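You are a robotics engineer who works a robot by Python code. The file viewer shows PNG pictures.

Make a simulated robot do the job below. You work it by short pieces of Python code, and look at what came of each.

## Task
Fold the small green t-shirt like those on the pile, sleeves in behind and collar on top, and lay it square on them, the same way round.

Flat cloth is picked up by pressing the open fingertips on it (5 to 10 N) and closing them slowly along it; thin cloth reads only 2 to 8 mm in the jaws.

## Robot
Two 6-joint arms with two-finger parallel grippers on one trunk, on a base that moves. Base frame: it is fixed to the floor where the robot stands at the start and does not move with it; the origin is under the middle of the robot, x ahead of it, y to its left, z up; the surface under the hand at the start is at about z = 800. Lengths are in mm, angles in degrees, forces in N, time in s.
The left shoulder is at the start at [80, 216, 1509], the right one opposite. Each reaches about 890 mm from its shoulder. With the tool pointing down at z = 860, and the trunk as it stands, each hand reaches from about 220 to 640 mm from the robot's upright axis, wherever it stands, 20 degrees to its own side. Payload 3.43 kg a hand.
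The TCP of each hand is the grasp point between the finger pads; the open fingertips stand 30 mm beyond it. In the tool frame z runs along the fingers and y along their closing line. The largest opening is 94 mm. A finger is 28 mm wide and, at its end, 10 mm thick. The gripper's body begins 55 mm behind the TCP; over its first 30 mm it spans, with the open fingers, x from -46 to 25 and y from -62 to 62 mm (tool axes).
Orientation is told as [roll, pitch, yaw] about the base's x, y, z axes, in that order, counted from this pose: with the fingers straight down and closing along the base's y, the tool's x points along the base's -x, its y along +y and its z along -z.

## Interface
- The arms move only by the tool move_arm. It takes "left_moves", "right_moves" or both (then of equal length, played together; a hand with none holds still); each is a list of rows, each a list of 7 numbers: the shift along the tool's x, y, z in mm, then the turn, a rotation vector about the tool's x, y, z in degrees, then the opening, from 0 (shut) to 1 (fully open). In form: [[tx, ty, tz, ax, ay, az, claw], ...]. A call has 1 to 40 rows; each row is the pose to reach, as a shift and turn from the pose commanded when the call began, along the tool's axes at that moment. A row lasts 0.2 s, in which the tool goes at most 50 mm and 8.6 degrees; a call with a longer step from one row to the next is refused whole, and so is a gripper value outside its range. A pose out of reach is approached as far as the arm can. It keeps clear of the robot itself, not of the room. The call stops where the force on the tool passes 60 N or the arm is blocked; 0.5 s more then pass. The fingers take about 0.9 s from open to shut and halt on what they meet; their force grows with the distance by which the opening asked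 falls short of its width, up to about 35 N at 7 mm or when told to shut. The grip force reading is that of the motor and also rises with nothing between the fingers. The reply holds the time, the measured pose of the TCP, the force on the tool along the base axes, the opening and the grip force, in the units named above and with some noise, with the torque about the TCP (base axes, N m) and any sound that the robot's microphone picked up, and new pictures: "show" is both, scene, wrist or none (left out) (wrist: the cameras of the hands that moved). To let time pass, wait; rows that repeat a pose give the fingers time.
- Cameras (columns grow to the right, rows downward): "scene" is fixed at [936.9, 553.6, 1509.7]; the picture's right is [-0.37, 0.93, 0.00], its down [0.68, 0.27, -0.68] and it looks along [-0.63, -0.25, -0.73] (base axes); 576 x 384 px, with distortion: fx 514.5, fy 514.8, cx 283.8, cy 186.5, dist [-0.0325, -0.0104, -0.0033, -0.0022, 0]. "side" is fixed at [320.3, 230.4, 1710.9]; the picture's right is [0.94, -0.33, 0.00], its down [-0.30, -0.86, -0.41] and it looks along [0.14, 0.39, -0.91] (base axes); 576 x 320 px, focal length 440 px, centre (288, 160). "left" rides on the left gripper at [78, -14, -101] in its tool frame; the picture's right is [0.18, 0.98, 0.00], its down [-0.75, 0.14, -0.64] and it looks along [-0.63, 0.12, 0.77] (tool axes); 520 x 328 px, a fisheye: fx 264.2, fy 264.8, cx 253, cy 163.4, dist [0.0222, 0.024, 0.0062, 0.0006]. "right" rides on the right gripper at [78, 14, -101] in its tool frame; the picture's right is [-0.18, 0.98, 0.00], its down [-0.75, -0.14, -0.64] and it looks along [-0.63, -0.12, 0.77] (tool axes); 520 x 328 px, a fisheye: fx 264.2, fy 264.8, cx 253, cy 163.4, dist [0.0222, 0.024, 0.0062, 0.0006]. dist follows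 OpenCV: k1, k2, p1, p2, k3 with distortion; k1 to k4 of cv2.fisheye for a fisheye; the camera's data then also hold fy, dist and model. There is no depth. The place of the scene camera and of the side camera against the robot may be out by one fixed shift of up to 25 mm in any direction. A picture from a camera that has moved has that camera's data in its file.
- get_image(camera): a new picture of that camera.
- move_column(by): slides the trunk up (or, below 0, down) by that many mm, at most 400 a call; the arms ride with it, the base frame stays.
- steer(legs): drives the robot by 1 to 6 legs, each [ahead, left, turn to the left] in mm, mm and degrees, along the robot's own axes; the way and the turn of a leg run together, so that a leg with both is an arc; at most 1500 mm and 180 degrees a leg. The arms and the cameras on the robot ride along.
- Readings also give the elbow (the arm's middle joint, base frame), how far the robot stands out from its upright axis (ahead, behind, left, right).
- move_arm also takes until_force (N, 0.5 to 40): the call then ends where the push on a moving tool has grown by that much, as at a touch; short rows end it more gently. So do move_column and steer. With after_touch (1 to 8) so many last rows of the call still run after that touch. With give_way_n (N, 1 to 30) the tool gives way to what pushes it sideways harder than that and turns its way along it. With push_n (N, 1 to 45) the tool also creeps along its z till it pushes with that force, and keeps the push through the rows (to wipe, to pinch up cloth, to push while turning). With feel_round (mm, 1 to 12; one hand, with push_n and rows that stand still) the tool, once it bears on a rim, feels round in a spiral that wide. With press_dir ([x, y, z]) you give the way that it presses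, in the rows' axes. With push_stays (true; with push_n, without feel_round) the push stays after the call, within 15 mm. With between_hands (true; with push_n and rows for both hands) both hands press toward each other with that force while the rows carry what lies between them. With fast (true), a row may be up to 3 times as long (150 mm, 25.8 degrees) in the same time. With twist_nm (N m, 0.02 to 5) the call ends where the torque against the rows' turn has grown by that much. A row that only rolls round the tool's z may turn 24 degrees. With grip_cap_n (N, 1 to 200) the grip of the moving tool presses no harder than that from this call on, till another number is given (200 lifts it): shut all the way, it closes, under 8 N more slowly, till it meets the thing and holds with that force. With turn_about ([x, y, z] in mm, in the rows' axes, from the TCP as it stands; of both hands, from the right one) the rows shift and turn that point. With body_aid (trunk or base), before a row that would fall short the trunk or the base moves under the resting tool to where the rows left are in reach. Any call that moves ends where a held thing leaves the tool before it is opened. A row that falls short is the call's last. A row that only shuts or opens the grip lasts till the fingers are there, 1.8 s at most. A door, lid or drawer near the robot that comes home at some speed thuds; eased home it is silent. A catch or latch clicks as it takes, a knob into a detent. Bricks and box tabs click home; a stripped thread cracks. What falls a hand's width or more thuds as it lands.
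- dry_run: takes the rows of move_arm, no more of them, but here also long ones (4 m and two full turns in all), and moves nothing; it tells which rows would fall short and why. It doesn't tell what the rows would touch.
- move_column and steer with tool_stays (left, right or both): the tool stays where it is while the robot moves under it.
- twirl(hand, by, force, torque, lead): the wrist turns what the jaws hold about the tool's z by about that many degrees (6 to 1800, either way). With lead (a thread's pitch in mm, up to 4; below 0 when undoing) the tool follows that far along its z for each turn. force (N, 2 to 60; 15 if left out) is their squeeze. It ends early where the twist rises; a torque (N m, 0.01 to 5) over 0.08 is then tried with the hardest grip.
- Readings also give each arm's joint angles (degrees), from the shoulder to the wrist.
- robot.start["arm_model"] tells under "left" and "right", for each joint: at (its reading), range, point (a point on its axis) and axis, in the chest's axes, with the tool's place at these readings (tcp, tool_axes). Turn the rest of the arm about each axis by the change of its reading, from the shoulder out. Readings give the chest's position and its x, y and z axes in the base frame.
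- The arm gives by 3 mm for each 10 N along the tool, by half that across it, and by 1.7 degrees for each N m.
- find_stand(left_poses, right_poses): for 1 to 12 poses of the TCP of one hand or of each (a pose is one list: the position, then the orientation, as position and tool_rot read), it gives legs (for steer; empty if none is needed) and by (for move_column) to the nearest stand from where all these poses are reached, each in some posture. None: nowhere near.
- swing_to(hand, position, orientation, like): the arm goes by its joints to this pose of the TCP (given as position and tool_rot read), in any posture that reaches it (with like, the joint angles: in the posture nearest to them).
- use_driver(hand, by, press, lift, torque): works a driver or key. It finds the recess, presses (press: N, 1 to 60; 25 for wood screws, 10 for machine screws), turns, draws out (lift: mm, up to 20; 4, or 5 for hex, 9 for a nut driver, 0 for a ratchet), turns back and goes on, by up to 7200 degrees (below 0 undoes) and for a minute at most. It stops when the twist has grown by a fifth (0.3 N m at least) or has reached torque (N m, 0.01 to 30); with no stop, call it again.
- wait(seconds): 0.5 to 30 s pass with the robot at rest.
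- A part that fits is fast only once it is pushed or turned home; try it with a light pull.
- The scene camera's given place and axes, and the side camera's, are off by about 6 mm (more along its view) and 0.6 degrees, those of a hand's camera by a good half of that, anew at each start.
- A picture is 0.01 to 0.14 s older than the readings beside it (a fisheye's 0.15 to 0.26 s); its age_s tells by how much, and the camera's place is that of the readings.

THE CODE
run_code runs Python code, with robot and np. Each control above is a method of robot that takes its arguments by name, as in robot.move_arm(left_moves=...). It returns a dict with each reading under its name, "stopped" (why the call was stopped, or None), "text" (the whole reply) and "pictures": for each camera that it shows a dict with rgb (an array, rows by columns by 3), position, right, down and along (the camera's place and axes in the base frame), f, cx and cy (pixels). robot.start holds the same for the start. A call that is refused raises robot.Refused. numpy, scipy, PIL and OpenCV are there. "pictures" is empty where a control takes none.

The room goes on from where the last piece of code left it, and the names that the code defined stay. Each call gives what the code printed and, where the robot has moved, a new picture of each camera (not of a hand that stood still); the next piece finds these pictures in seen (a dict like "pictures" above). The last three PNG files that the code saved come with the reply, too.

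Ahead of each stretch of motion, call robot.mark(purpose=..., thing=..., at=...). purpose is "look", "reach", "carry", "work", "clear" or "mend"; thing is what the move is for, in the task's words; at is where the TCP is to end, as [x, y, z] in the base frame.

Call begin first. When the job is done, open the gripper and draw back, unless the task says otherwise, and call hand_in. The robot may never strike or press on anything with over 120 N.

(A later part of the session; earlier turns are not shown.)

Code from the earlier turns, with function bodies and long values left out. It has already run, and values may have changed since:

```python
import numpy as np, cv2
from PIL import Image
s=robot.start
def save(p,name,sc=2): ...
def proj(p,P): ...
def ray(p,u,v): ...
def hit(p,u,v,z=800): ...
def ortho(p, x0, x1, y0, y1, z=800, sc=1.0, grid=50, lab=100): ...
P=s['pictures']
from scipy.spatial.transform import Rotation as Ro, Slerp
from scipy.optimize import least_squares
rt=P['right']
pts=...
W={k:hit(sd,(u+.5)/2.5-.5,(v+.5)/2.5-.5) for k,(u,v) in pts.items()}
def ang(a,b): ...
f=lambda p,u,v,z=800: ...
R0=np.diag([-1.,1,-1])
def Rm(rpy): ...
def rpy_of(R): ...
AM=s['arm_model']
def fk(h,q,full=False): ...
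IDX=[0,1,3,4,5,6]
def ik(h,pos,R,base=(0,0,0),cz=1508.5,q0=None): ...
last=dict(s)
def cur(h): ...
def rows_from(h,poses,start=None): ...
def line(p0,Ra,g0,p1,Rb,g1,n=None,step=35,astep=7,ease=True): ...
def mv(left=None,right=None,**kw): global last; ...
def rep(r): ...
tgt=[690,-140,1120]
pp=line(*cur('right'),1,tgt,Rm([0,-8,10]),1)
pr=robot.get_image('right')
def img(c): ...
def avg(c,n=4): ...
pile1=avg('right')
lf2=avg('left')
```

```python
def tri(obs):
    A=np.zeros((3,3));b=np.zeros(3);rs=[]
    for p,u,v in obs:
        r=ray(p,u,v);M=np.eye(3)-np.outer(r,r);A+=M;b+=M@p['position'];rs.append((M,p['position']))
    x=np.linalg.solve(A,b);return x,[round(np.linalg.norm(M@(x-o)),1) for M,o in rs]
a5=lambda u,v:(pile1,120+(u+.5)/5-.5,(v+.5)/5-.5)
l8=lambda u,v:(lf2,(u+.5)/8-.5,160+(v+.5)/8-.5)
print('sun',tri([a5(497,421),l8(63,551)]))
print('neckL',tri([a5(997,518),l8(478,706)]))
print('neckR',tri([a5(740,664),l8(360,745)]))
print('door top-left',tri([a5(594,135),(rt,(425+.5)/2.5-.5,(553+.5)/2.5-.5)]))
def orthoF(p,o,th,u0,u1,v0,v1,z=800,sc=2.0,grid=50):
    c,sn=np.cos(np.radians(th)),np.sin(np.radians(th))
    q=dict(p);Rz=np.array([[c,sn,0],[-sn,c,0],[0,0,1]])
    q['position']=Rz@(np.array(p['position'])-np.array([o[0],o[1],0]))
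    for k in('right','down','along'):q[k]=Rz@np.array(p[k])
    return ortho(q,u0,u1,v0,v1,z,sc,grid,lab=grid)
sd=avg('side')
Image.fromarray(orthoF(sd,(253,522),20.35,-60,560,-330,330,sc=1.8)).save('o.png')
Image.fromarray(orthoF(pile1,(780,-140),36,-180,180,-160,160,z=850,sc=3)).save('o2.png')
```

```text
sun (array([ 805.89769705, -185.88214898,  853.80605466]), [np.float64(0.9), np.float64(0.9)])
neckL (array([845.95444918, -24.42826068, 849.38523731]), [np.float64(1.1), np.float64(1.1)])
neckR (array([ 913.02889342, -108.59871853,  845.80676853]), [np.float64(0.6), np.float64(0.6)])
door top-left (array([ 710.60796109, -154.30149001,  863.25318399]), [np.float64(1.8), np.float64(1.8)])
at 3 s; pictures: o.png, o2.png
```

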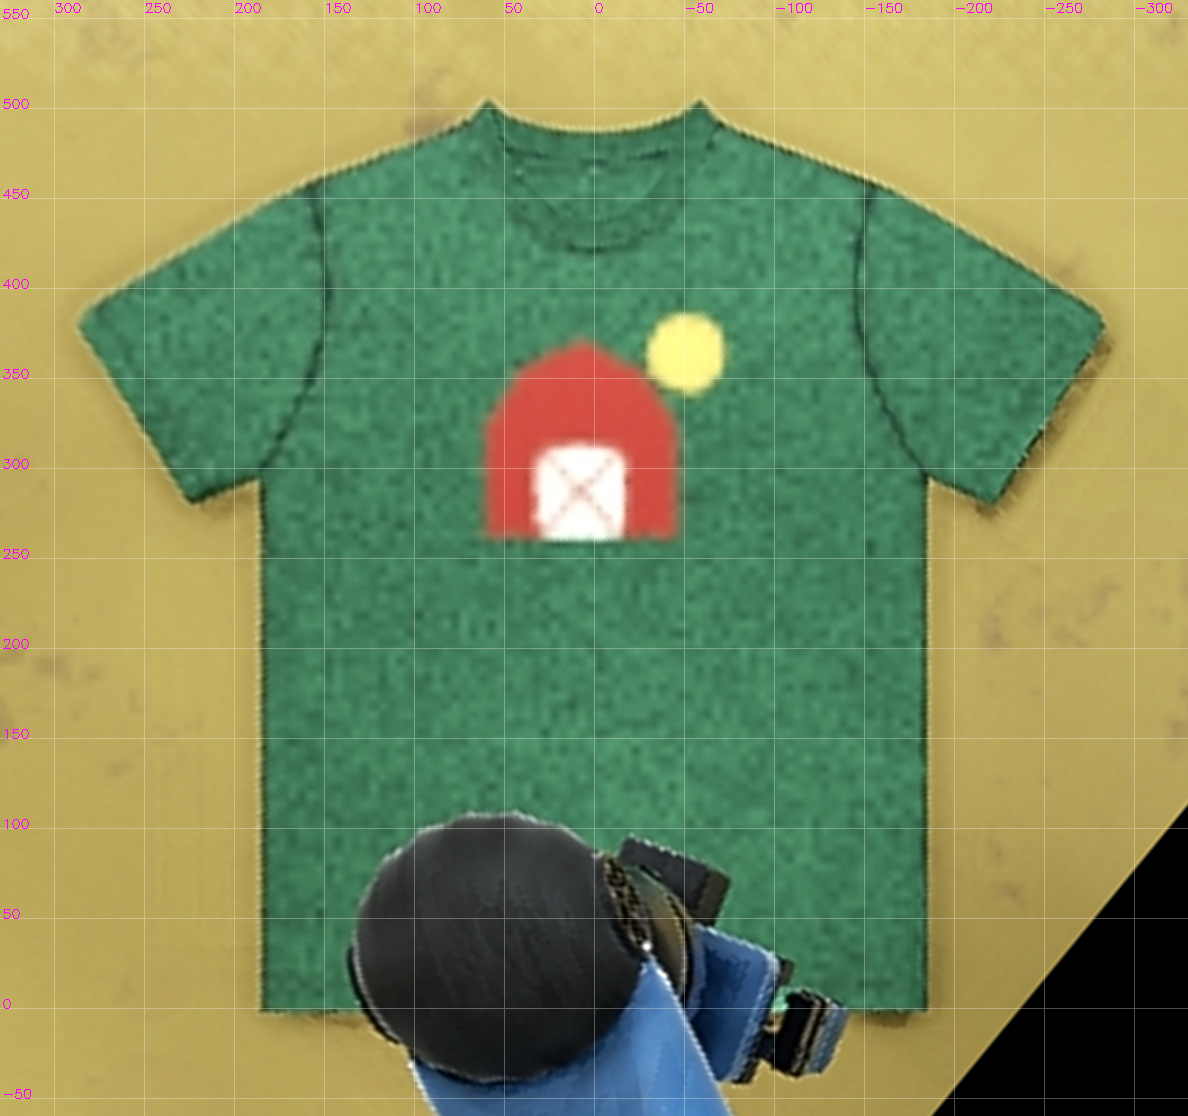

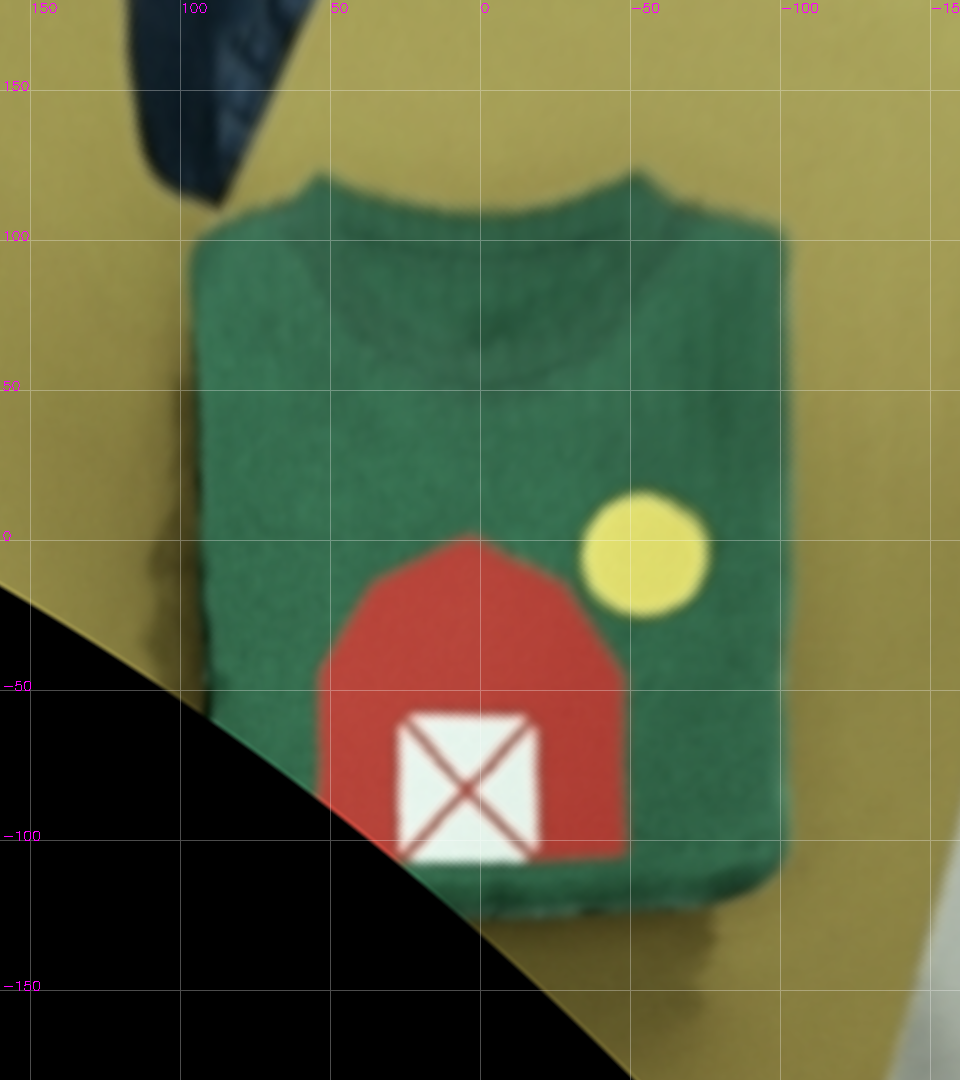

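```python
import time
d25=lambda u,v:((u+.5)/2.5-.5,(v+.5)/2.5-.5)
obs=[]
for k in ['hemL','hemR','pitL','pitR','slvL_lo','slvL_hi','slvR_lo','slvR_hi','neckL','neckR','barnL','barnR','sun']: obs.append(('side',k,d25(*pts[k])))
for k,uv in dict(hemR=(786,458),hemL=(1274,465),pitR=(790,824),slvR_lo=(727,797),pitL=(1405,831),barnR=(1014,775),barnL=(1188,777),sun=(1026,934)).items(): obs.append(('scene',k,d25(*uv)))
for k,uv in dict(hemR=(507,118),hemL=(1146,55),slvL_lo=(1108,416),slvL_hi=(1130,485),pitL=(1066,434),barnR=(791,447)).items(): obs.append(('left',k,d25(*uv)))
for k,uv in dict(pitR=(1224,261),slvR_lo=(1181,264),slvR_hi=(1120,398)).items(): obs.append(('right',k,d25(*uv)))
names=sorted({o[1] for o in obs});cams=['side','scene','left','right']
def adj(p,dt,dr):
    q=dict(p);Rr=Ro.from_rotvec(dr,degrees=True).as_matrix();q['position']=np.array(p['position'])+dt
    for k in('right','down','along'):q[k]=Rr@np.array(p[k])
    return q
def unpack(x):
    sh=x[:3];C={c:(x[3+6*i:6+6*i]+(sh if i<2 else 0),x[6+6*i:9+6*i]) for i,c in enumerate(cams)}
    z=x[27];Q={n:np.r_[x[28+2*i:30+2*i],z] for i,n in enumerate(names)};return C,Q
def res(x):
    C,Q=unpack(x);r=[]
    A={c:adj(P[c],*C[c]) for c in cams}
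    for c,k,uv in obs:r+=list((proj(A[c],Q[k])-uv)/0.6)
    r+=list(x[:3]/14)
    for i in range(4):
        k=1 if i<2 else .55
        r+=list(x[3+6*i:6+6*i]/(4*k))+list(x[6+6*i:9+6*i]/(.4*k))
    r.append((x[27]-802)/4);return np.array(r)
x0=np.r_[np.zeros(27),802,np.concatenate([W[n][:2] for n in names])]
ba=least_squares(res,x0);CC,Q=unpack(ba.x);print('cost',ba.cost,'z',ba.x[27]);print({c:(a.round(1),b.round(2)) for c,(a,b) in CC.items()})
TH=np.degrees(np.arctan2(*((Q['neckL']+Q['neckR']-Q['hemL']-Q['hemR'])[[1,0]])));O=(Q['hemL']+Q['hemR'])[:2]/2
eu=np.array([np.cos(np.radians(TH)),np.sin(np.radians(TH)),0]);ev=np.array([-eu[1],eu[0],0])
def S(a,b,z=0): return np.array([O[0],O[1],z])+a*eu+b*ev
def toS(p): d=np.array(p)-np.r_[O,0];return np.array([d@eu,d@ev,d[2]])
print(TH,O)
for n in names:print(n,toS(Q[n]).round(0))
sdc=adj(P['side'],*CC['side'])
for k in ['tabNL','tabN2','tabL2','tabF1','tabF2']:print(k,toS(hit(sdc,*d25(*pts[k]))).round())
print('robot',toS([0,0,0]).round(),'pile',toS([782,-143,850]).round())
```

```text
cost 11.464367223672905 z 800.4677226276085
{'side': (array([  4.5, -12.9,  -6.8]), array([ 0.05, -0.11,  0.45])), 'scene': (array([  7.4, -18.3,  -6.6]), array([-0.09, -0.47,  0.44])), 'left': (array([0.9, 0.4, 1.7]), array([ 0.09, -0.01, -0.1 ])), 'right': (array([-1.1, -0.1, -1. ]), array([-0.06,  0.13,  0.03]))}
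20.905469298815433 [257.05368324 506.41386568]
barnL [261.  59. 800.]
barnR [261. -47. 800.]
hemL [ -0. 182. 800.]
hemR [   0. -182.  800.]
neckL [501.  59. 800.]
neckR [501. -59. 800.]
pitL [294. 184. 800.]
pitR [ 295. -183.  800.]
slvL_hi [380. 284. 800.]
slvL_lo [281. 223. 800.]
slvR_hi [ 380. -282.  800.]
slvR_lo [ 278. -221.  800.]
sun [361. -52. 800.]
tabNL [-98. 601. 800.]
tabN2 [-100. -151.  800.]
tabL2 [268. 601. 800.]
tabF1 [659. 279. 800.]
tabF2 [ 656. -440.  800.]
robot [-421. -381.    0.] pile [ 259. -794.  850.]
at 3 s; pictures: none, as the robot has not moved
```

```python
TH=20.6
eu=np.array([np.cos(np.radians(TH)),np.sin(np.radians(TH)),0]);ev=np.array([-eu[1],eu[0],0])
for h in('left','right'):
    p=np.array(AM[h]['point']);print(h,np.linalg.norm(p[3]-p[1]),np.linalg.norm(p[5]-p[3]),np.linalg.norm(np.array(AM[h]['tcp'])-p[5]))
def RS(roll=0,pitch=0,yaw=0,th=None):
    # yaw about vertical first (of the tool), then roll about shirt's long axis, pitch about its cross axis
    th=TH if th is None else th
    return Ro.from_euler('z',th,degrees=True).as_matrix()@Ro.from_euler('y',pitch,degrees=True).as_matrix()@Ro.from_euler('x',roll,degrees=True).as_matrix()@Ro.from_euler('z',yaw,degrees=True).as_matrix()@R0
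def margin(h,q):
    rg=np.array(AM[h]['range'])[IDX];x=q[IDX];m=np.minimum(x-rg[:,0],rg[:,1]-x);m[2]=min(q[3]-20,147-q[3]);return m.min()
def test(base,cz,far='left',pitch=0,verbose=False):
    near='right' if far=='left' else 'left';worst=99
    for h,sv,pt in((far,445,pitch),(near,25,0)):
        for t,z,ro in((100,830,0),(-100,830,0),(-115,1020,0),(115,1020,0),(125,840,-30),(-125,840,30)):
            q,e=ik(h,S(sv,t,z),RS(ro,pt),base,cz)
            m=margin(h,q) if e<1 else -e
            worst=min(worst,m)
            if verbose:print(h,t,z,ro,q.round(),round(e,1))
    return worst
t0=time.time()
for s0 in(-421,-360,-300):
    best=[]
    for hd in(-15,-30,-45):
        for tt in(-100,0,100):
            for cz in(1250,1350):
                b=S(s0,tt);best.append((round(test((b[0],b[1],TH+hd),cz),1),hd,tt,cz))
    print(s0,sorted(best)[::-1][:4],time.time()-t0)
```

```text
left 364.2604562672155 319.6004536917931 205.00060975519074
right 364.3172381318238 319.62656335167134 205.000048780482
-421 [(np.float64(-85.1), -45, 0, 1250), (np.float64(-93.6), -45, -100, 1250), (np.float64(-100.5), -45, 0, 1350), (np.float64(-100.7), -30, -100, 1250)] 5.021211624145508
-360 [(np.float64(-59.8), -45, 0, 1350), (np.float64(-73.5), -30, -100, 1350), (np.float64(-90.7), -45, -100, 1350), (np.float64(-99.1), -45, 100, 1350)] 9.579351902008057
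-300 [(np.float64(-70.6), -45, -100, 1350), (np.float64(-80.9), -45, 0, 1350), (np.float64(-83.6), -45, 100, 1350), (np.float64(-83.7), -30, -100, 1350)] 13.294855117797852
at 3 s; pictures: none, as the robot has not moved
```

```python
b=S(-330,0);test((b[0],b[1],TH-35),1350,verbose=True)
for hs in (445,420):
    L=[list(S(hs,t,z))+[0,0,TH] for t,z in((100,830),(-100,830),(-110,1010),(110,1010))]
    Rr=[list(S(25,t,z))+[0,0,TH] for t,z in((100,830),(-100,830),(-110,1010),(110,1010))]
    r=robot.find_stand(left_poses=[[float(x) for x in p] for p in L],right_poses=[[float(x) for x in p] for p in Rr]);print(r['text'])
```

```text
left 100 830 0 [ 32.  44.   0.  39.   0. -82.   3.] 0.0
left -100 830 0 [ 13.  57.   0.  13.   0. -68.  21.] 17.3
left -115 1020 0 [  12.   55.    0.   50.    0. -106.   23.] 0.0
left 115 1020 0 [  33.   45.    0.   70.    0. -115.    2.] 2.4
left 125 840 -30 [ 44.  50.   0.  24.  30. -80. -16.] 0.0
left -125 840 30 [  4.  58.   0.  12. -25. -81.  36.] 65.8
right 100 830 0 [-73.  28.   0.  66.  -0. -94.  38.] 0.0
right -100 830 0 [ -52.   12.    0.   90.   -0. -102.   17.] 0.0
right -115 1020 0 [ -50.   15.    0.  110.   -0. -115.   15.] 82.1
right 115 1020 0 [ -74.   37.    0.   82.   -0. -115.   39.] 37.3
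right 125 840 -30 [-82.  56.   0.  12. -20. -90.  51.] 9.6
right -125 840 30 [-34.   9.   0.  91.  30. -99.   5.] 0.0
legs: None
by: None
legs: None
by: None
at 3 s; pictures: scene, side
```

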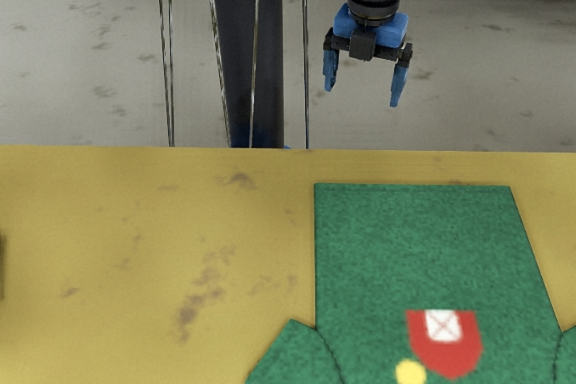

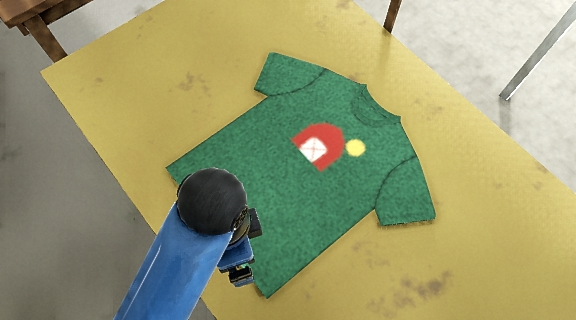

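```python
L1,L2,L3=364.3,319.6,205.
def aik(h,pos,R,base,cz):
    sg=1 if h=='left' else -1;a=np.radians(base[2]);c,sn=np.cos(a),np.sin(a)
    sh=np.array([base[0]+80*c-sg*215.6*sn,base[1]+80*sn+sg*215.6*c,cz])
    w=np.array(pos)-L3*R[:,2];d=w-sh;r=np.hypot(d[0],d[1]);D=np.linalg.norm(d)
    az=np.arctan2(d[1],d[0]);j1=sg*((np.degrees(az)-base[2]+180)%360-180)
    ce=np.clip((D*D-L1*L1-L2*L2)/(2*L1*L2),-1,1);e=np.arccos(ce)
    j2=np.arctan2(r,-d[2])-np.arctan2(L2*np.sin(e),L1+L2*np.cos(e))
    er=np.array([np.cos(az),np.sin(az),0]);el=sh+L1*(np.sin(j2)*er-np.array([0,0,np.cos(j2)]))
    fa=(w-el)/np.linalg.norm(w-el);wp=np.degrees(np.arccos(fa@R[:,2]))
    return dict(j1=j1,j2=np.degrees(j2),j4=np.degrees(e),wp=wp,D=D,el=el,w=w,sh=sh)
def mg(a): return min((680-a['D'])/4,115-a['wp'],107-abs(a['j1']),147-a['j4'])
def foldposes(sg,sv,pt,pt2):
    return [(S(sv,sg*100,830),RS(0,pt)),(S(sv,-sg*110,1020),RS(0,pt2)),(S(sv,sg*115,840),RS(-sg*25,pt)),(S(sv,sg*150,900),RS(-sg*25,pt))]
print(RS(-25,0)[:,2]@ev)
for pf,pn,pn2 in((0,0,0),(0,0,-10),(-10,0,-10),(-15,-10,-15)):
  for s0 in(-421,-360,-300,-260):
    out=[]
    for sg in(1,-1):
        FP=[('left',p,R) for p,R in foldposes(sg,440,pf,min(pf,pn2))]+[('right',p,R) for p,R in foldposes(sg,25,pn,pn2)]
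        best=(-999,)
        for hd in range(-70,1,10):
            for tt in range(-250,251,50):
                b=S(s0,tt)
                for cz in range(1280,1500,30):
                    m=99
                    for h,p,R in FP:
                        m=min(m,mg(aik(h,p,R,(b[0],b[1],TH+hd),cz)))
                        if m<best[0]:break
                    if m>best[0]:best=(round(float(m),1),hd,tt,cz)
        out.append(best)
    print(pf,pn,pn2,s0,out)
```

```text
-0.4226182617406995
0 0 0 -421 [(-5.1, -70, 150, 1280), (-4.2, -70, -50, 1280)]
0 0 0 -360 [(4.3, -70, 200, 1340), (3.1, -60, -100, 1310)]
0 0 0 -300 [(6.8, -70, 250, 1400), (6.6, -60, -100, 1400)]
0 0 0 -260 [(7.4, -70, 200, 1460), (7.9, -50, -150, 1430)]
0 0 -10 -421 [(-1.4, -60, 150, 1280), (-2.3, -70, -100, 1280)]
0 0 -10 -360 [(7.5, -70, 250, 1310), (6.4, -70, -50, 1310)]
0 0 -10 -300 [(9.4, -70, 200, 1400), (8.2, -50, -150, 1370)]
0 0 -10 -260 [(12.3, -70, 200, 1430), (9.0, -30, -200, 1370)]
-10 0 -10 -421 [(-1.1, -60, 150, 1280), (1.2, -70, -50, 1280)]
-10 0 -10 -360 [(7.5, -70, 250, 1310), (9.0, -60, -100, 1340)]
-10 0 -10 -300 [(11.8, -70, 250, 1400), (10.4, -40, -150, 1370)]
-10 0 -10 -260 [(13.6, -70, 250, 1430), (10.9, -30, -200, 1400)]
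-15 -10 -15 -421 [(5.6, -60, 150, 1280), (6.0, -70, -50, 1280)]
-15 -10 -15 -360 [(11.5, -70, 200, 1340), (10.5, -50, -100, 1310)]
-15 -10 -15 -300 [(16.1, -70, 250, 1400), (13.2, -40, -150, 1370)]
-15 -10 -15 -260 [(17.3, -70, 250, 1430), (13.0, -30, -200, 1400)]
at 3 s; pictures: none, as the robot has not moved
```

```python
scc=adj(avg('scene'),*CC['scene']);sdc=adj(sd,*CC['side'])
def orthoS(p,s0,s1,t0,t1,z=801,sc=1.5,grid=50): return orthoF(p,O,TH,s0,s1,t0,t1,z,sc,grid)
a=orthoS(sdc,-1400,600,-1000,1600,z=0,sc=.35,grid=200);b=orthoS(scc,-2400,-400,-1400,1200,z=0,sc=.35,grid=200)
Image.fromarray(np.hstack([a,b])).save('o.png')
for z in(450,750):print(toS(hit(sdc,8,28,z)).round(),toS(hit(sdc,35,15,z)).round())
```

```text
[-129. 1195.  450.] [ -26. 1190.  450.]
[-108.  839.  750.] [-29. 835. 750.]
at 3 s; pictures: o.png
```

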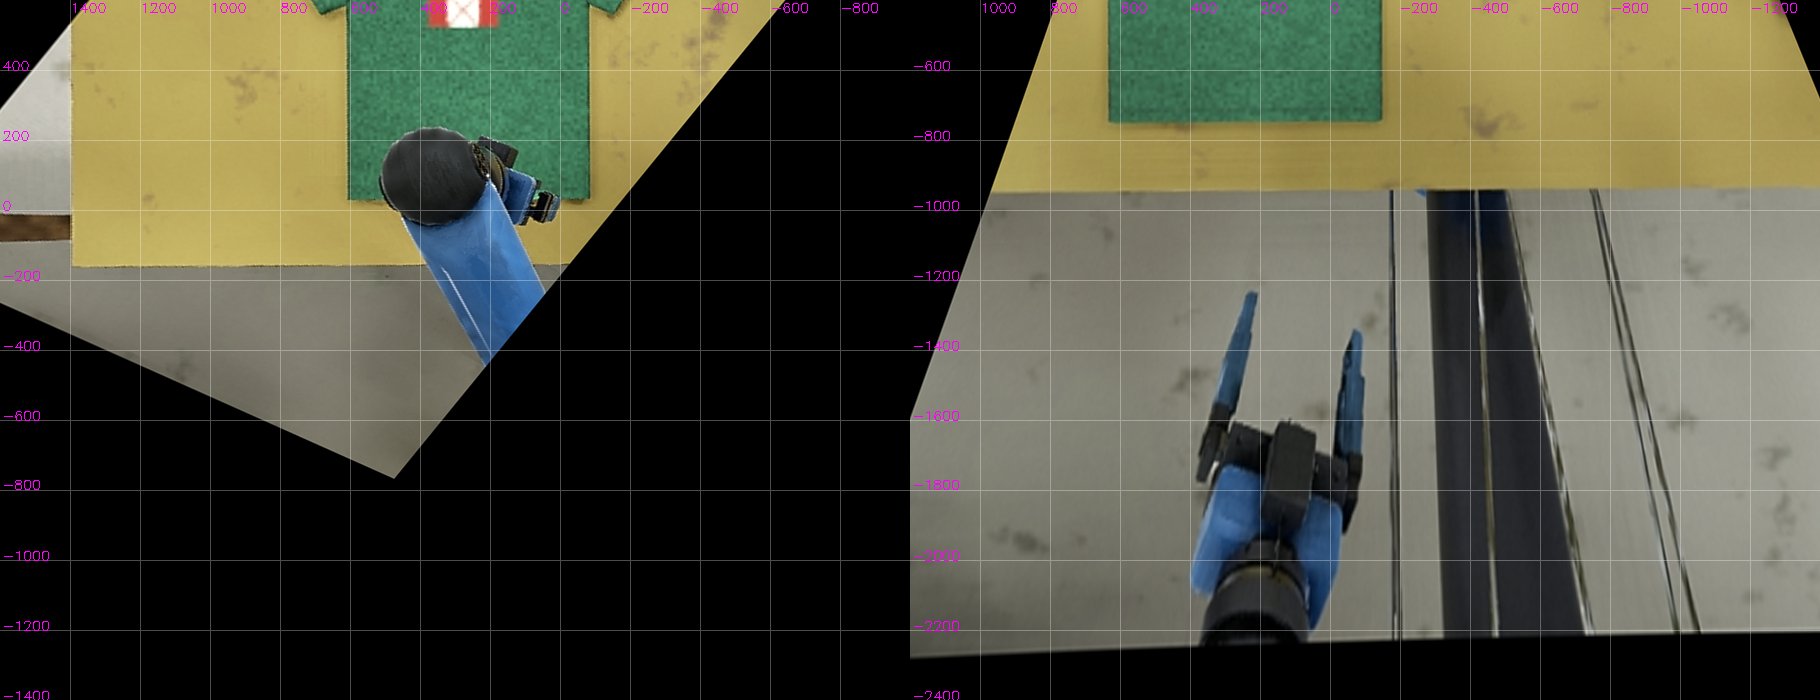

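```python
def leg_to(x,y,hd):
    bx,by,bh=last['robot x, y, heading'];a=np.radians(bh)
    d=np.array([[np.cos(a),np.sin(a)],[-np.sin(a),np.cos(a)]])@np.array([x-bx,y-by]);th=np.radians(hd-bh)
    if abs(th)>1e-4:
        V=np.array([[np.sin(th),-(1-np.cos(th))],[1-np.cos(th),np.sin(th)]])/th;d=np.linalg.solve(V,d)
    return [float(d[0]),float(d[1]),float(hd-bh)]
b=S(-410,180);lg=leg_to(b[0],b[1],TH-60);print(b,lg)
robot.mark(purpose='reach',thing='small green t-shirt, left side',at=[float(x) for x in S(440,100,830)])
r=robot.steer(legs=[lg]);last.update(r);rep(r);print(r['stands out'],toS(list(last['robot x, y, heading'][:2])+[0]))
print({k:v for k,v in r['pictures']['scene'].items() if k!='rgb'})
```

```text
[-190.06222312  530.64950626    0.        ] [-363.8817840555386, 443.18268100228454, -39.3]
t 6.9 stopped None
  left [292.6, 650.1, 1039.3] [-0.1, -0.1, -39.1] F [-2.5, 0.0, 0.2] w 94.1 g 0.1 q [40.1, -8.7, 0.0, 123.6, 0.1, -114.8, -40.0]
  right [255.5, -15.3, 1120.0] [0.1, -7.9, -29.1] F [-1.6, 1.4, -0.6] w 94.1 g 0.1 q [-6.8, 42.5, 0.0, 64.3, 0.6, -99.0, -3.1]
  base [-190.9, 528.3, -39.0] chest [-191.1, 529.6, 1508.5]
[730.0, 340.0, 460.0, 340.0] [-411.61086319  178.09548706    0.        ]
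{'position': array([ 936.9,  553.6, 1509.7]), 'right': array([-0.3741,  0.9274,  0.    ]), 'down': array([ 0.6799,  0.2743, -0.68  ]), 'along': array([-0.6307, -0.2544, -0.7332]), 'f': 514.5, 'cx': 283.8, 'cy': 186.5, 'fy': 514.8, 'dist': array([-0.0325, -0.0104, -0.0033, -0.0022,  0.    ]), 'model': 'radial', 'age_s': 0.096}
at 7 s; pictures: scene, right, left, side
```

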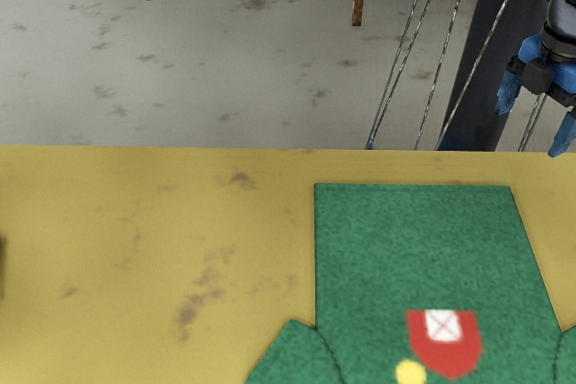

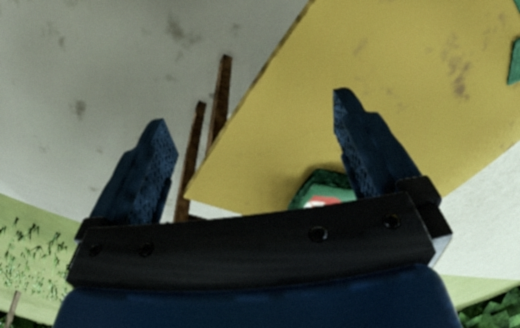

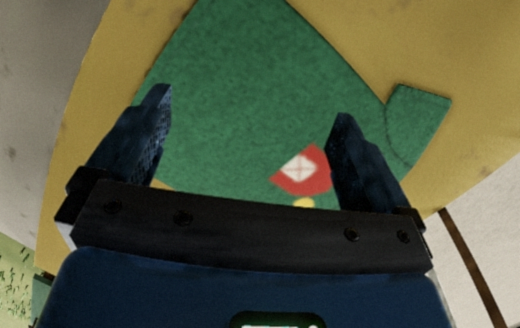

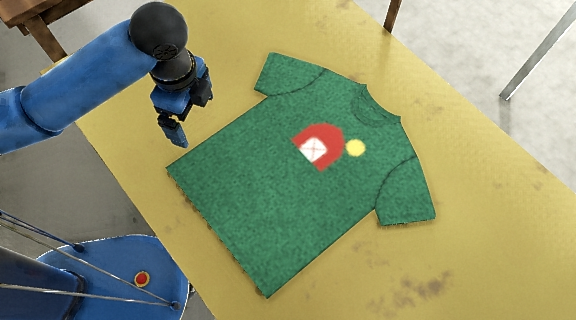

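```python
sd2=adj(avg('side'),*CC['side']);sc2=adj(avg('scene'),*CC['scene'])
save(sd2['rgb'][190:320,0:230],'a.png',6);save(sc2['rgb'][0:170,340:576],'b.png',6);save(scc['rgb'][0:170,130:366],'c.png',6)
for z in (0,150,300): print(z,toS(hit(sd2,79,247,z)).round(),toS(hit(sd2,175,305,z)).round(),toS(hit(sd2,142,279,z)).round())
```

```text
0 [-414.  531.    0.] [-243.  112.    0.] [-288.  271.    0.]
150 [-381.  459.  150.] [-225.   77.  150.] [-266.  221.  150.]
300 [-348.  386.  300.] [-207.   41.  300.] [-244.  171.  300.]
at 7 s; pictures: a.png, b.png, c.png
```

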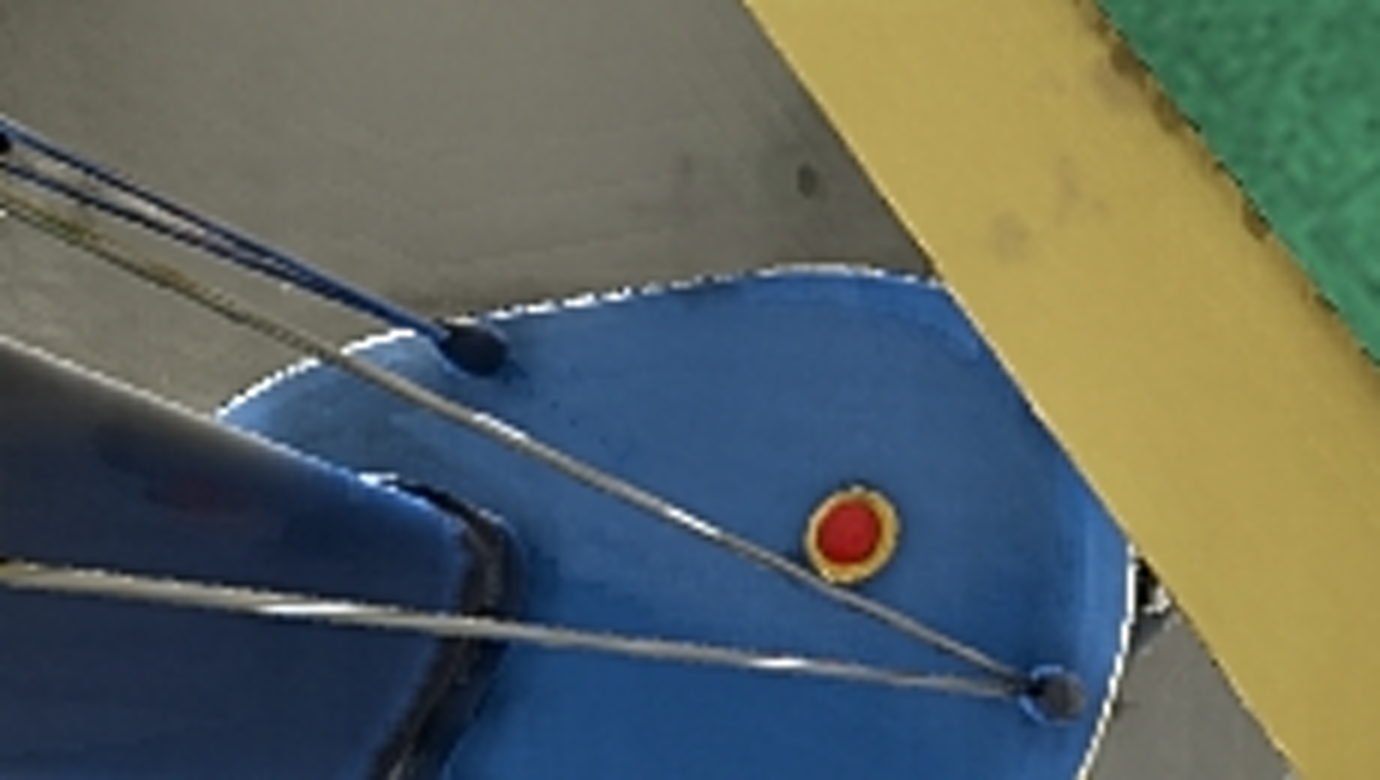

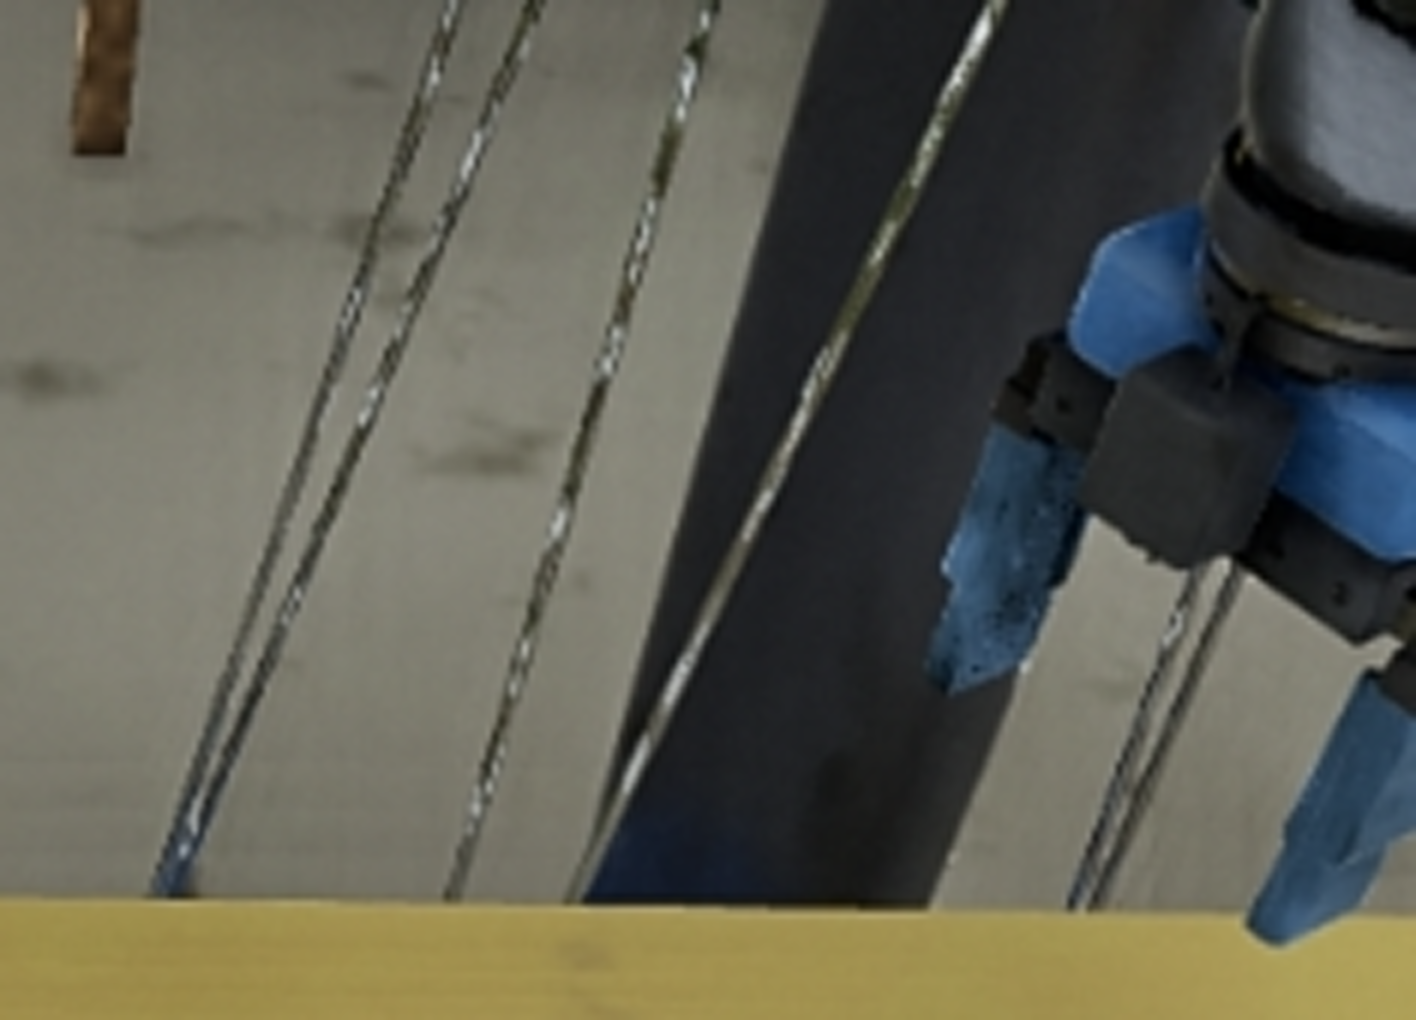

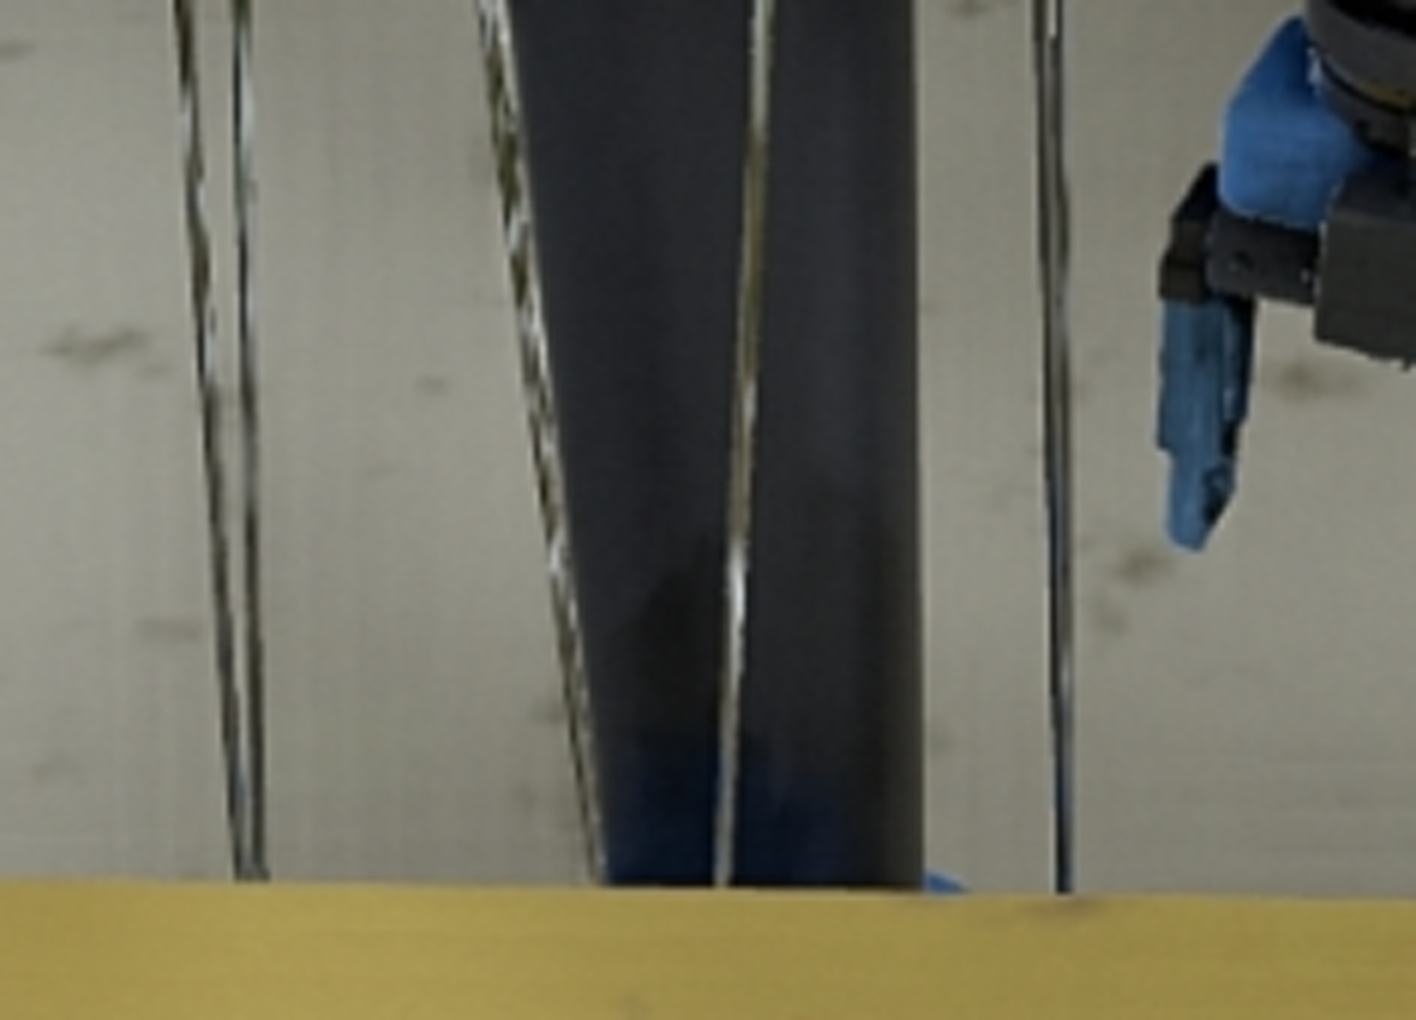

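```python
def plane(p,uv1,uv2,base):
    a=np.radians(base[2]);Rb=np.array([[np.cos(a),np.sin(a),0],[-np.sin(a),np.cos(a),0],[0,0,1]])
    n=Rb@np.cross(ray(p,*uv1),ray(p,*uv2));n/=np.linalg.norm(n);o=Rb@(p['position']-np.array([base[0],base[1],0]));return n,n@o
A=lambda u,v:((u+.5)/6-.5,190+(v+.5)/6-.5);B=lambda u,v:(340+(u+.5)/6-.5,(v+.5)/6-.5);C_=lambda u,v:(130+(u+.5)/6-.5,(v+.5)/6-.5)
b2=last['robot x, y, heading'];b1=(0,0,0)
rods={'FL':[plane(sd2,A(1030,685),A(0,195),b2),plane(sc2,B(572,900),B(995,0),b2),plane(scc,C_(722,885),C_(765,0),b1)],
'FR':[plane(sd2,A(1030,690),A(0,572),b2),plane(sc2,B(452,900),B(712,0),b2),plane(scc,C_(600,880),C_(490,0),b1)],
'L1':[plane(sd2,A(455,340),A(0,125),b2),plane(sc2,B(1098,905),B(1235,570),b2),plane(scc,C_(1065,890),C_(1050,0),b1)],
'L2':[plane(sd2,A(455,345),A(0,165),b2),plane(sc2,B(1078,905),B(1195,570),b2),plane(scc,C_(1065,890),C_(1045,0),b1)]}
for k,pl in rods.items():
    for z in(300,700,800,1000):
        M=np.array([n[:2] for n,d in pl]);y=np.array([d-n[2]*z for n,d in pl]);x=np.linalg.lstsq(M,y,rcond=None)[0];print(k,z,x.round(),(M@x-y).round())
```

```text
FL 300 [212. 107.] [ 0.  1. -1.]
FL 700 [130. 110.] [ 0.  1. -1.]
FL 800 [109. 111.] [ 0.  1. -1.]
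FL 1000 [ 68. 113.] [ 0.  1. -1.]
FR 300 [220. 107.] [ 0.  0. -1.]
FR 700 [139.  53.] [ 0.  1. -1.]
FR 800 [119.  39.] [ 0.  1. -1.]
FR 1000 [79. 12.] [ 1.  1. -2.]
L1 300 [-161.  158.] [-0. -1.  1.]
L1 700 [-151.  147.] [-1. -3.  4.]
L1 800 [-149.  145.] [-1. -3.  4.]
L1 1000 [-144.  139.] [-2. -4.  6.]
L2 300 [-167.  156.] [-0. -1.  1.]
L2 700 [-155.  136.] [ 1.  3. -4.]
L2 800 [-152.  132.] [ 2.  4. -5.]
L2 1000 [-146.  122.] [ 3.  5. -8.]
at 7 s; pictures: none, as the robot has not moved
```

```python
def tipP(sv,t,h,R): return S(sv,t,800+h)-30*R[:,2]
def fp2(sv,pt,pt2):
    o=[]
    for t,h,ro,p in((100,0,0,pt),(-80,185,0,pt2),(115,12,-30,pt),(150,50,-25,pt),(-60,0,0,pt),(105,190,0,pt2),(-70,12,30,pt),(-105,50,25,pt)):
        R=RS(ro,p);o.append((tipP(sv,t,h,R),R))
    return o
for pf,pf2,pn,pn2 in((0,0,0,0),(0,-8,0,-8),(-8,-8,0,-8),(-8,-12,-5,-12)):
  for s0 in(-320,-300):
    FP=[('left',p,R) for p,R in fp2(440,pf,pf2)]+[('right',p,R) for p,R in fp2(28,pn,pn2)]
    best=(-999,)
    for hd in range(-75,-19,5):
        for tt in range(-100,251,25):
            b=S(s0,tt)
            for cz in range(1300,1480,15):
                m=99
                for h,p,R in FP:
                    m=min(m,mg(aik(h,p,R,(b[0],b[1],TH+hd),cz)))
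                    if m<best[0]:break
                if m>best[0]:best=(round(float(m),1),hd,tt,cz)
    print(pf,pf2,pn,pn2,s0,best)
```

```text
0 0 0 0 -320 (-2.4, -75, 100, 1345)
0 0 0 0 -300 (-0.6, -75, 100, 1375)
0 -8 0 -8 -320 (-0.1, -75, 100, 1330)
0 -8 0 -8 -300 (1.4, -75, 100, 1360)
-8 -8 0 -8 -320 (1.7, -75, 125, 1345)
-8 -8 0 -8 -300 (2.0, -75, 125, 1360)
-8 -12 -5 -12 -320 (3.5, -70, 100, 1345)
-8 -12 -5 -12 -300 (4.8, -70, 100, 1360)
at 7 s; pictures: none, as the robot has not moved
```

```python
for pf,pf2,pn,pn2 in((0,0,0,0),(0,-6,0,-6)):
  for s0 in(-310,):
    for hd in(-50,-60,-70):
      for k in(0,1):
        FP=[('left',p,R) for p,R in fp2(440,pf,pf2)[4*k:4*k+4]]+[('right',p,R) for p,R in fp2(28,pn,pn2)[4*k:4*k+4]]
        best=(-999,)
        for tt in range(-150,301,25):
            b=S(s0,tt)
            for cz in range(1300,1480,15):
                m=min(mg(aik(h,p,R,(b[0],b[1],TH+hd),cz)) for h,p,R in FP)
                if m>best[0]:best=(round(float(m),1),tt,cz)
        print(pf2,s0,hd,k,best)
```

```text
0 -310 -50 0 (1.5, 150, 1420)
0 -310 -50 1 (5.4, -150, 1375)
0 -310 -60 0 (3.7, 200, 1420)
0 -310 -60 1 (6.5, -125, 1390)
0 -310 -70 0 (6.7, 275, 1390)
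0 -310 -70 1 (5.4, -50, 1390)
-6 -310 -50 0 (3.4, 150, 1405)
-6 -310 -50 1 (6.6, -150, 1375)
-6 -310 -60 0 (6.0, 200, 1405)
-6 -310 -60 1 (7.0, -100, 1375)
-6 -310 -70 0 (8.1, 275, 1375)
-6 -310 -70 1 (5.6, -25, 1375)
at 7 s; pictures: none, as the robot has not moved
```

```python
robot.mark(purpose='reach',thing='small green t-shirt, left fold line',at=[float(x) for x in S(440,100,850)])
b=S(-312,200);lg=leg_to(b[0],b[1],last['robot x, y, heading'][2]);print(lg)
r=robot.steer(legs=[lg]);last.update(r);rep(r)
assert r['stopped'] is None
r=robot.move_column(by=-105);last.update(r);rep(r)
G=60/94
Rv=RS(0,0)
pl=tipP(440,100,25,Rv);pr_=tipP(28,100,25,Rv)
n=16
L=line(*cur('left'),1,pl,Rv,G,n=n);Rr=line(*cur('right'),1,pr_,Rv,G,n=n)
print(robot.dry_run(left_moves=rows_from('left',L),right_moves=rows_from('right',Rr))['text'])
print(toS(cur('left')[0]),toS(cur('right')[0]))
for i in range(n): print(toS(L[i][0]).round(),toS(Rr[i][0]).round())
```

```text
[31.513518217164346, 97.00015424180351, 0.0]
t 8.7 stopped None
  left [380.8, 708.5, 1038.0] [-0.2, -0.1, -38.9] F [-1.7, 1.0, -0.7] w 94.1 g 0.0 q [40.1, -8.7, 0.0, 123.5, 0.1, -114.8, -40.0]
  right [345.8, 43.3, 1119.5] [0.0, -7.8, -28.9] F [-0.2, 0.5, -0.1] w 94.1 g 0.0 q [-6.9, 42.5, 0.0, 64.3, 0.6, -99.0, -3.1]
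  base [-107.7, 584.8, -39.1] chest [-101.6, 587.1, 1508.5]
t 10.5 stopped None
  left [378.4, 706.8, 934.8] [0.0, -0.1, -38.9] F [-2.4, 1.0, -1.4] w 94.1 g 0.1 q [40.1, -8.6, 0.0, 123.7, 0.1, -114.9, -40.0]
  right [342.8, 41.1, 1015.3] [0.2, -7.9, -28.9] F [-0.5, -0.7, -0.6] w 94.1 g 0.1 q [-6.8, 42.6, 0.0, 64.4, 0.7, -99.1, -3.1]
  base [-107.7, 584.8, -39.1] chest [-105.3, 584.8, 1403.1]
right hand would fall short: row 13, 14, 15, 16 (row 13: the arm would meet the robot's body; short by 24.0 mm and 2.0 degrees; no clear posture reaches the last pose from here; it does with the base 0.0 mm ahead and 200.0 to the left; it does with the tool turned by [28.0, 11.0, 0.0] degrees about the base axes; with body_aid the robot looks for a place from which the rows are in reach)
[184.09156474 144.87866375 934.8       ] [ -83.45314007 -465.73060651 1015.3       ]
[194. 143. 932.] [ -79. -445. 1009.]
[206. 141. 928.] [ -74. -418. 1002.]
[220. 139. 924.] [ -68. -387.  993.]
[236. 136. 919.] [ -61. -351.  983.]
[254. 133. 913.] [ -53. -312.  972.]
[273. 129. 907.] [ -45. -270.  960.]
[292. 126. 901.] [ -36. -227.  948.]
[312. 122. 895.] [ -28. -183.  935.]
[332. 119. 889.] [ -19. -139.  923.]
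[352. 116. 883.] [-11. -96. 910.]
[370. 112. 877.] [ -2. -54. 899.]
[388. 109. 871.] [  5. -15. 888.]
[404. 106. 866.] [ 12.  21. 877.]
[419. 104. 862.] [ 19.  52. 868.]
[431. 102. 858.] [ 24.  79. 861.]
[440. 100. 855.] [ 28. 100. 855.]
at 10 s; pictures: scene, right, left, side
```

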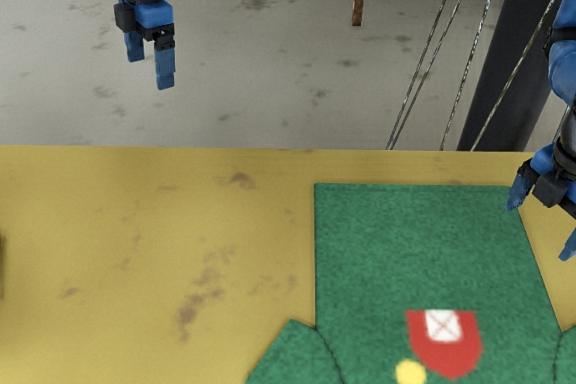

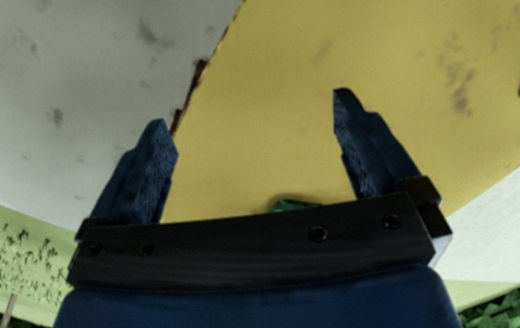

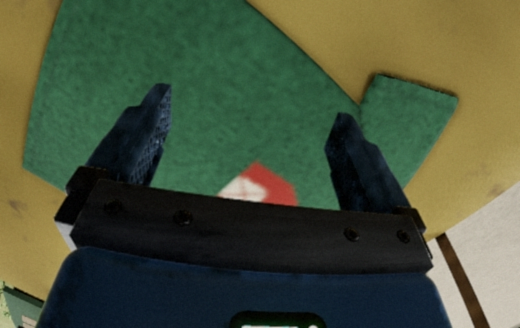

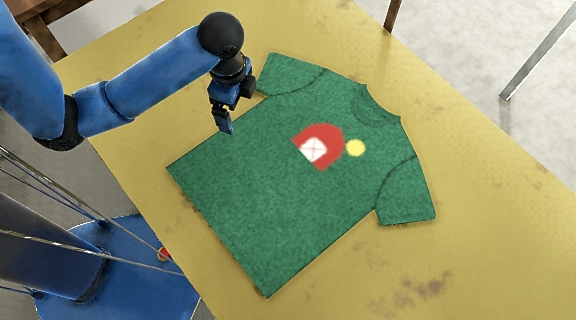

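```python
def xf(p,R,base,cz):
    b0=last['robot x, y, heading'];c0=last['chest position'][2]
    Rz=Ro.from_euler('z',b0[2]-base[2],degrees=True).as_matrix()
    return Rz@(np.array(p)-np.array([base[0],base[1],cz]))+np.array([b0[0],b0[1],c0]),Rz@R
def dry(left=None,right=None,base=None,cz=None):
    a={}
    for h,ps in(('left',left),('right',right)):
        if ps is None: continue
        if base is not None: ps=[xf(p,R,base,cz)+(g,) for p,R,g in ps]
        a[h+'_moves']=rows_from(h,ps)
    return robot.dry_run(**a)['text']
bb=last['robot x, y, heading'];cz=last['chest position'][2]
t0=time.time()
for sv in(28,80,130):
  for t in(-50,0,25,50,100):
    p=tipP(sv,t,0,Rv);a=aik('right',p,Rv,bb,cz)
    print(sv,t,round(a['j1']),round(a['j2']),round(a['j4']),dry(left=[(pl,Rv,G)],right=[(p,Rv,G)])[:110])
print(time.time()-t0)
```

```text
28 -50 -51 29 52 every row is in reach
28 0 -57 28 53 every row is in reach
28 25 -60 28 54 right hand would fall short: row 1 (row 1: the arm would meet the robot's body; short by 27.0 mm and 3.0 degre
28 50 -63 28 53 right hand would fall short: row 1 (row 1: the arm would meet the robot's body; short by 55.0 mm and 5.0 degre
28 100 -69 29 52 right hand would fall short: row 1 (row 1: the arm would meet the robot's body; short by 109.0 mm and 9.0 degr
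80 -50 -52 41 32 every row is in reach
80 0 -57 40 34 right hand would fall short: row 1 (row 1: the arm would meet the robot's body; short by 3.0 mm and 0.0 degree
80 25 -60 40 35 right hand would fall short: row 1 (row 1: the arm would meet the robot's body; short by 31.0 mm and 3.0 degre
80 50 -62 40 34 right hand would fall short: row 1 (row 1: the arm would meet the robot's body; short by 58.0 mm and 5.0 degre
80 100 -68 41 32 right hand would fall short: row 1 (row 1: the arm would meet the robot's body; short by 113.0 mm and 9.0 degr
130 -50 -53 58 0 right hand would fall short: row 1 (row 1: the arm is stretched; short by 26.0 mm and 3.0 degrees; the last po
130 0 -57 58 0 right hand would fall short: row 1 (row 1: the arm would meet the robot's body; short by 28.0 mm and 3.0 degre
130 25 -60 58 0 right hand would fall short: row 1 (row 1: the arm would meet the robot's body; short by 40.0 mm and 4.0 degre
130 50 -62 58 0 right hand would fall short: row 1 (row 1: the arm would meet the robot's body; short by 63.0 mm and 5.0 degre
130 100 -67 58 0 right hand would fall short: row 1 (row 1: the arm would meet the robot's body; short by 117.0 mm and 10.0 deg
7.016681671142578
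at 10 s; pictures: scene, side
```

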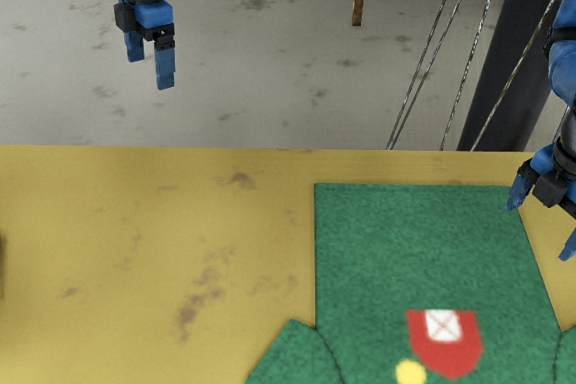

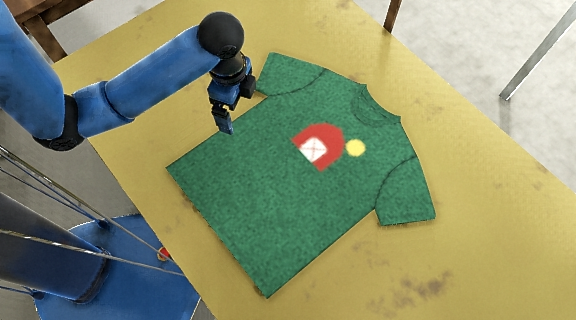

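```python
def mg(a): return min((680-a['D'])/4,115-a['wp'],107-a['j1'],a['j1']+57,147-a['j4'])
for pf,pf2,pn,pn2 in((0,0,0,0),(0,-8,0,-8),(-8,-10,0,-10)):
  for s0 in(-312,-290):
      for k in(0,1):
        FP=[('left',p,R) for p,R in fp2(440,pf,pf2)[4*k:4*k+4]]+[('right',p,R) for p,R in fp2(28,pn,pn2)[4*k:4*k+4]]
        best=(-999,)
        for hd in range(-70,-9,5):
          for tt in range(-250,401,25):
            b=S(s0,tt)
            for cz in range(1300,1480,15):
                m=99
                for h,p,R in FP:
                    m=min(m,mg(aik(h,p,R,(b[0],b[1],TH+hd),cz)))
                    if m<best[0]:break
                if m>best[0]:best=(round(float(m),1),hd,tt,cz)
        print(pf,pf2,s0,k,best)
```

```text
0 0 -312 0 (-10.5, -40, 250, 1360)
0 0 -312 1 (-12.5, -10, -175, 1300)
0 0 -290 0 (-9.0, -50, 325, 1345)
0 0 -290 1 (-11.8, -10, -125, 1300)
0 -8 -312 0 (-7.8, -40, 275, 1345)
0 -8 -312 1 (-13.4, -60, 200, 1300)
0 -8 -290 0 (-6.1, -55, 375, 1300)
0 -8 -290 1 (-13.2, -55, 200, 1300)
-8 -10 -312 0 (-7.1, -35, 250, 1345)
-8 -10 -312 1 (-12.3, -55, 200, 1300)
-8 -10 -290 0 (-5.9, -50, 350, 1315)
-8 -10 -290 1 (-10.3, -70, 275, 1300)
at 10 s; pictures: none, as the robot has not moved
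```

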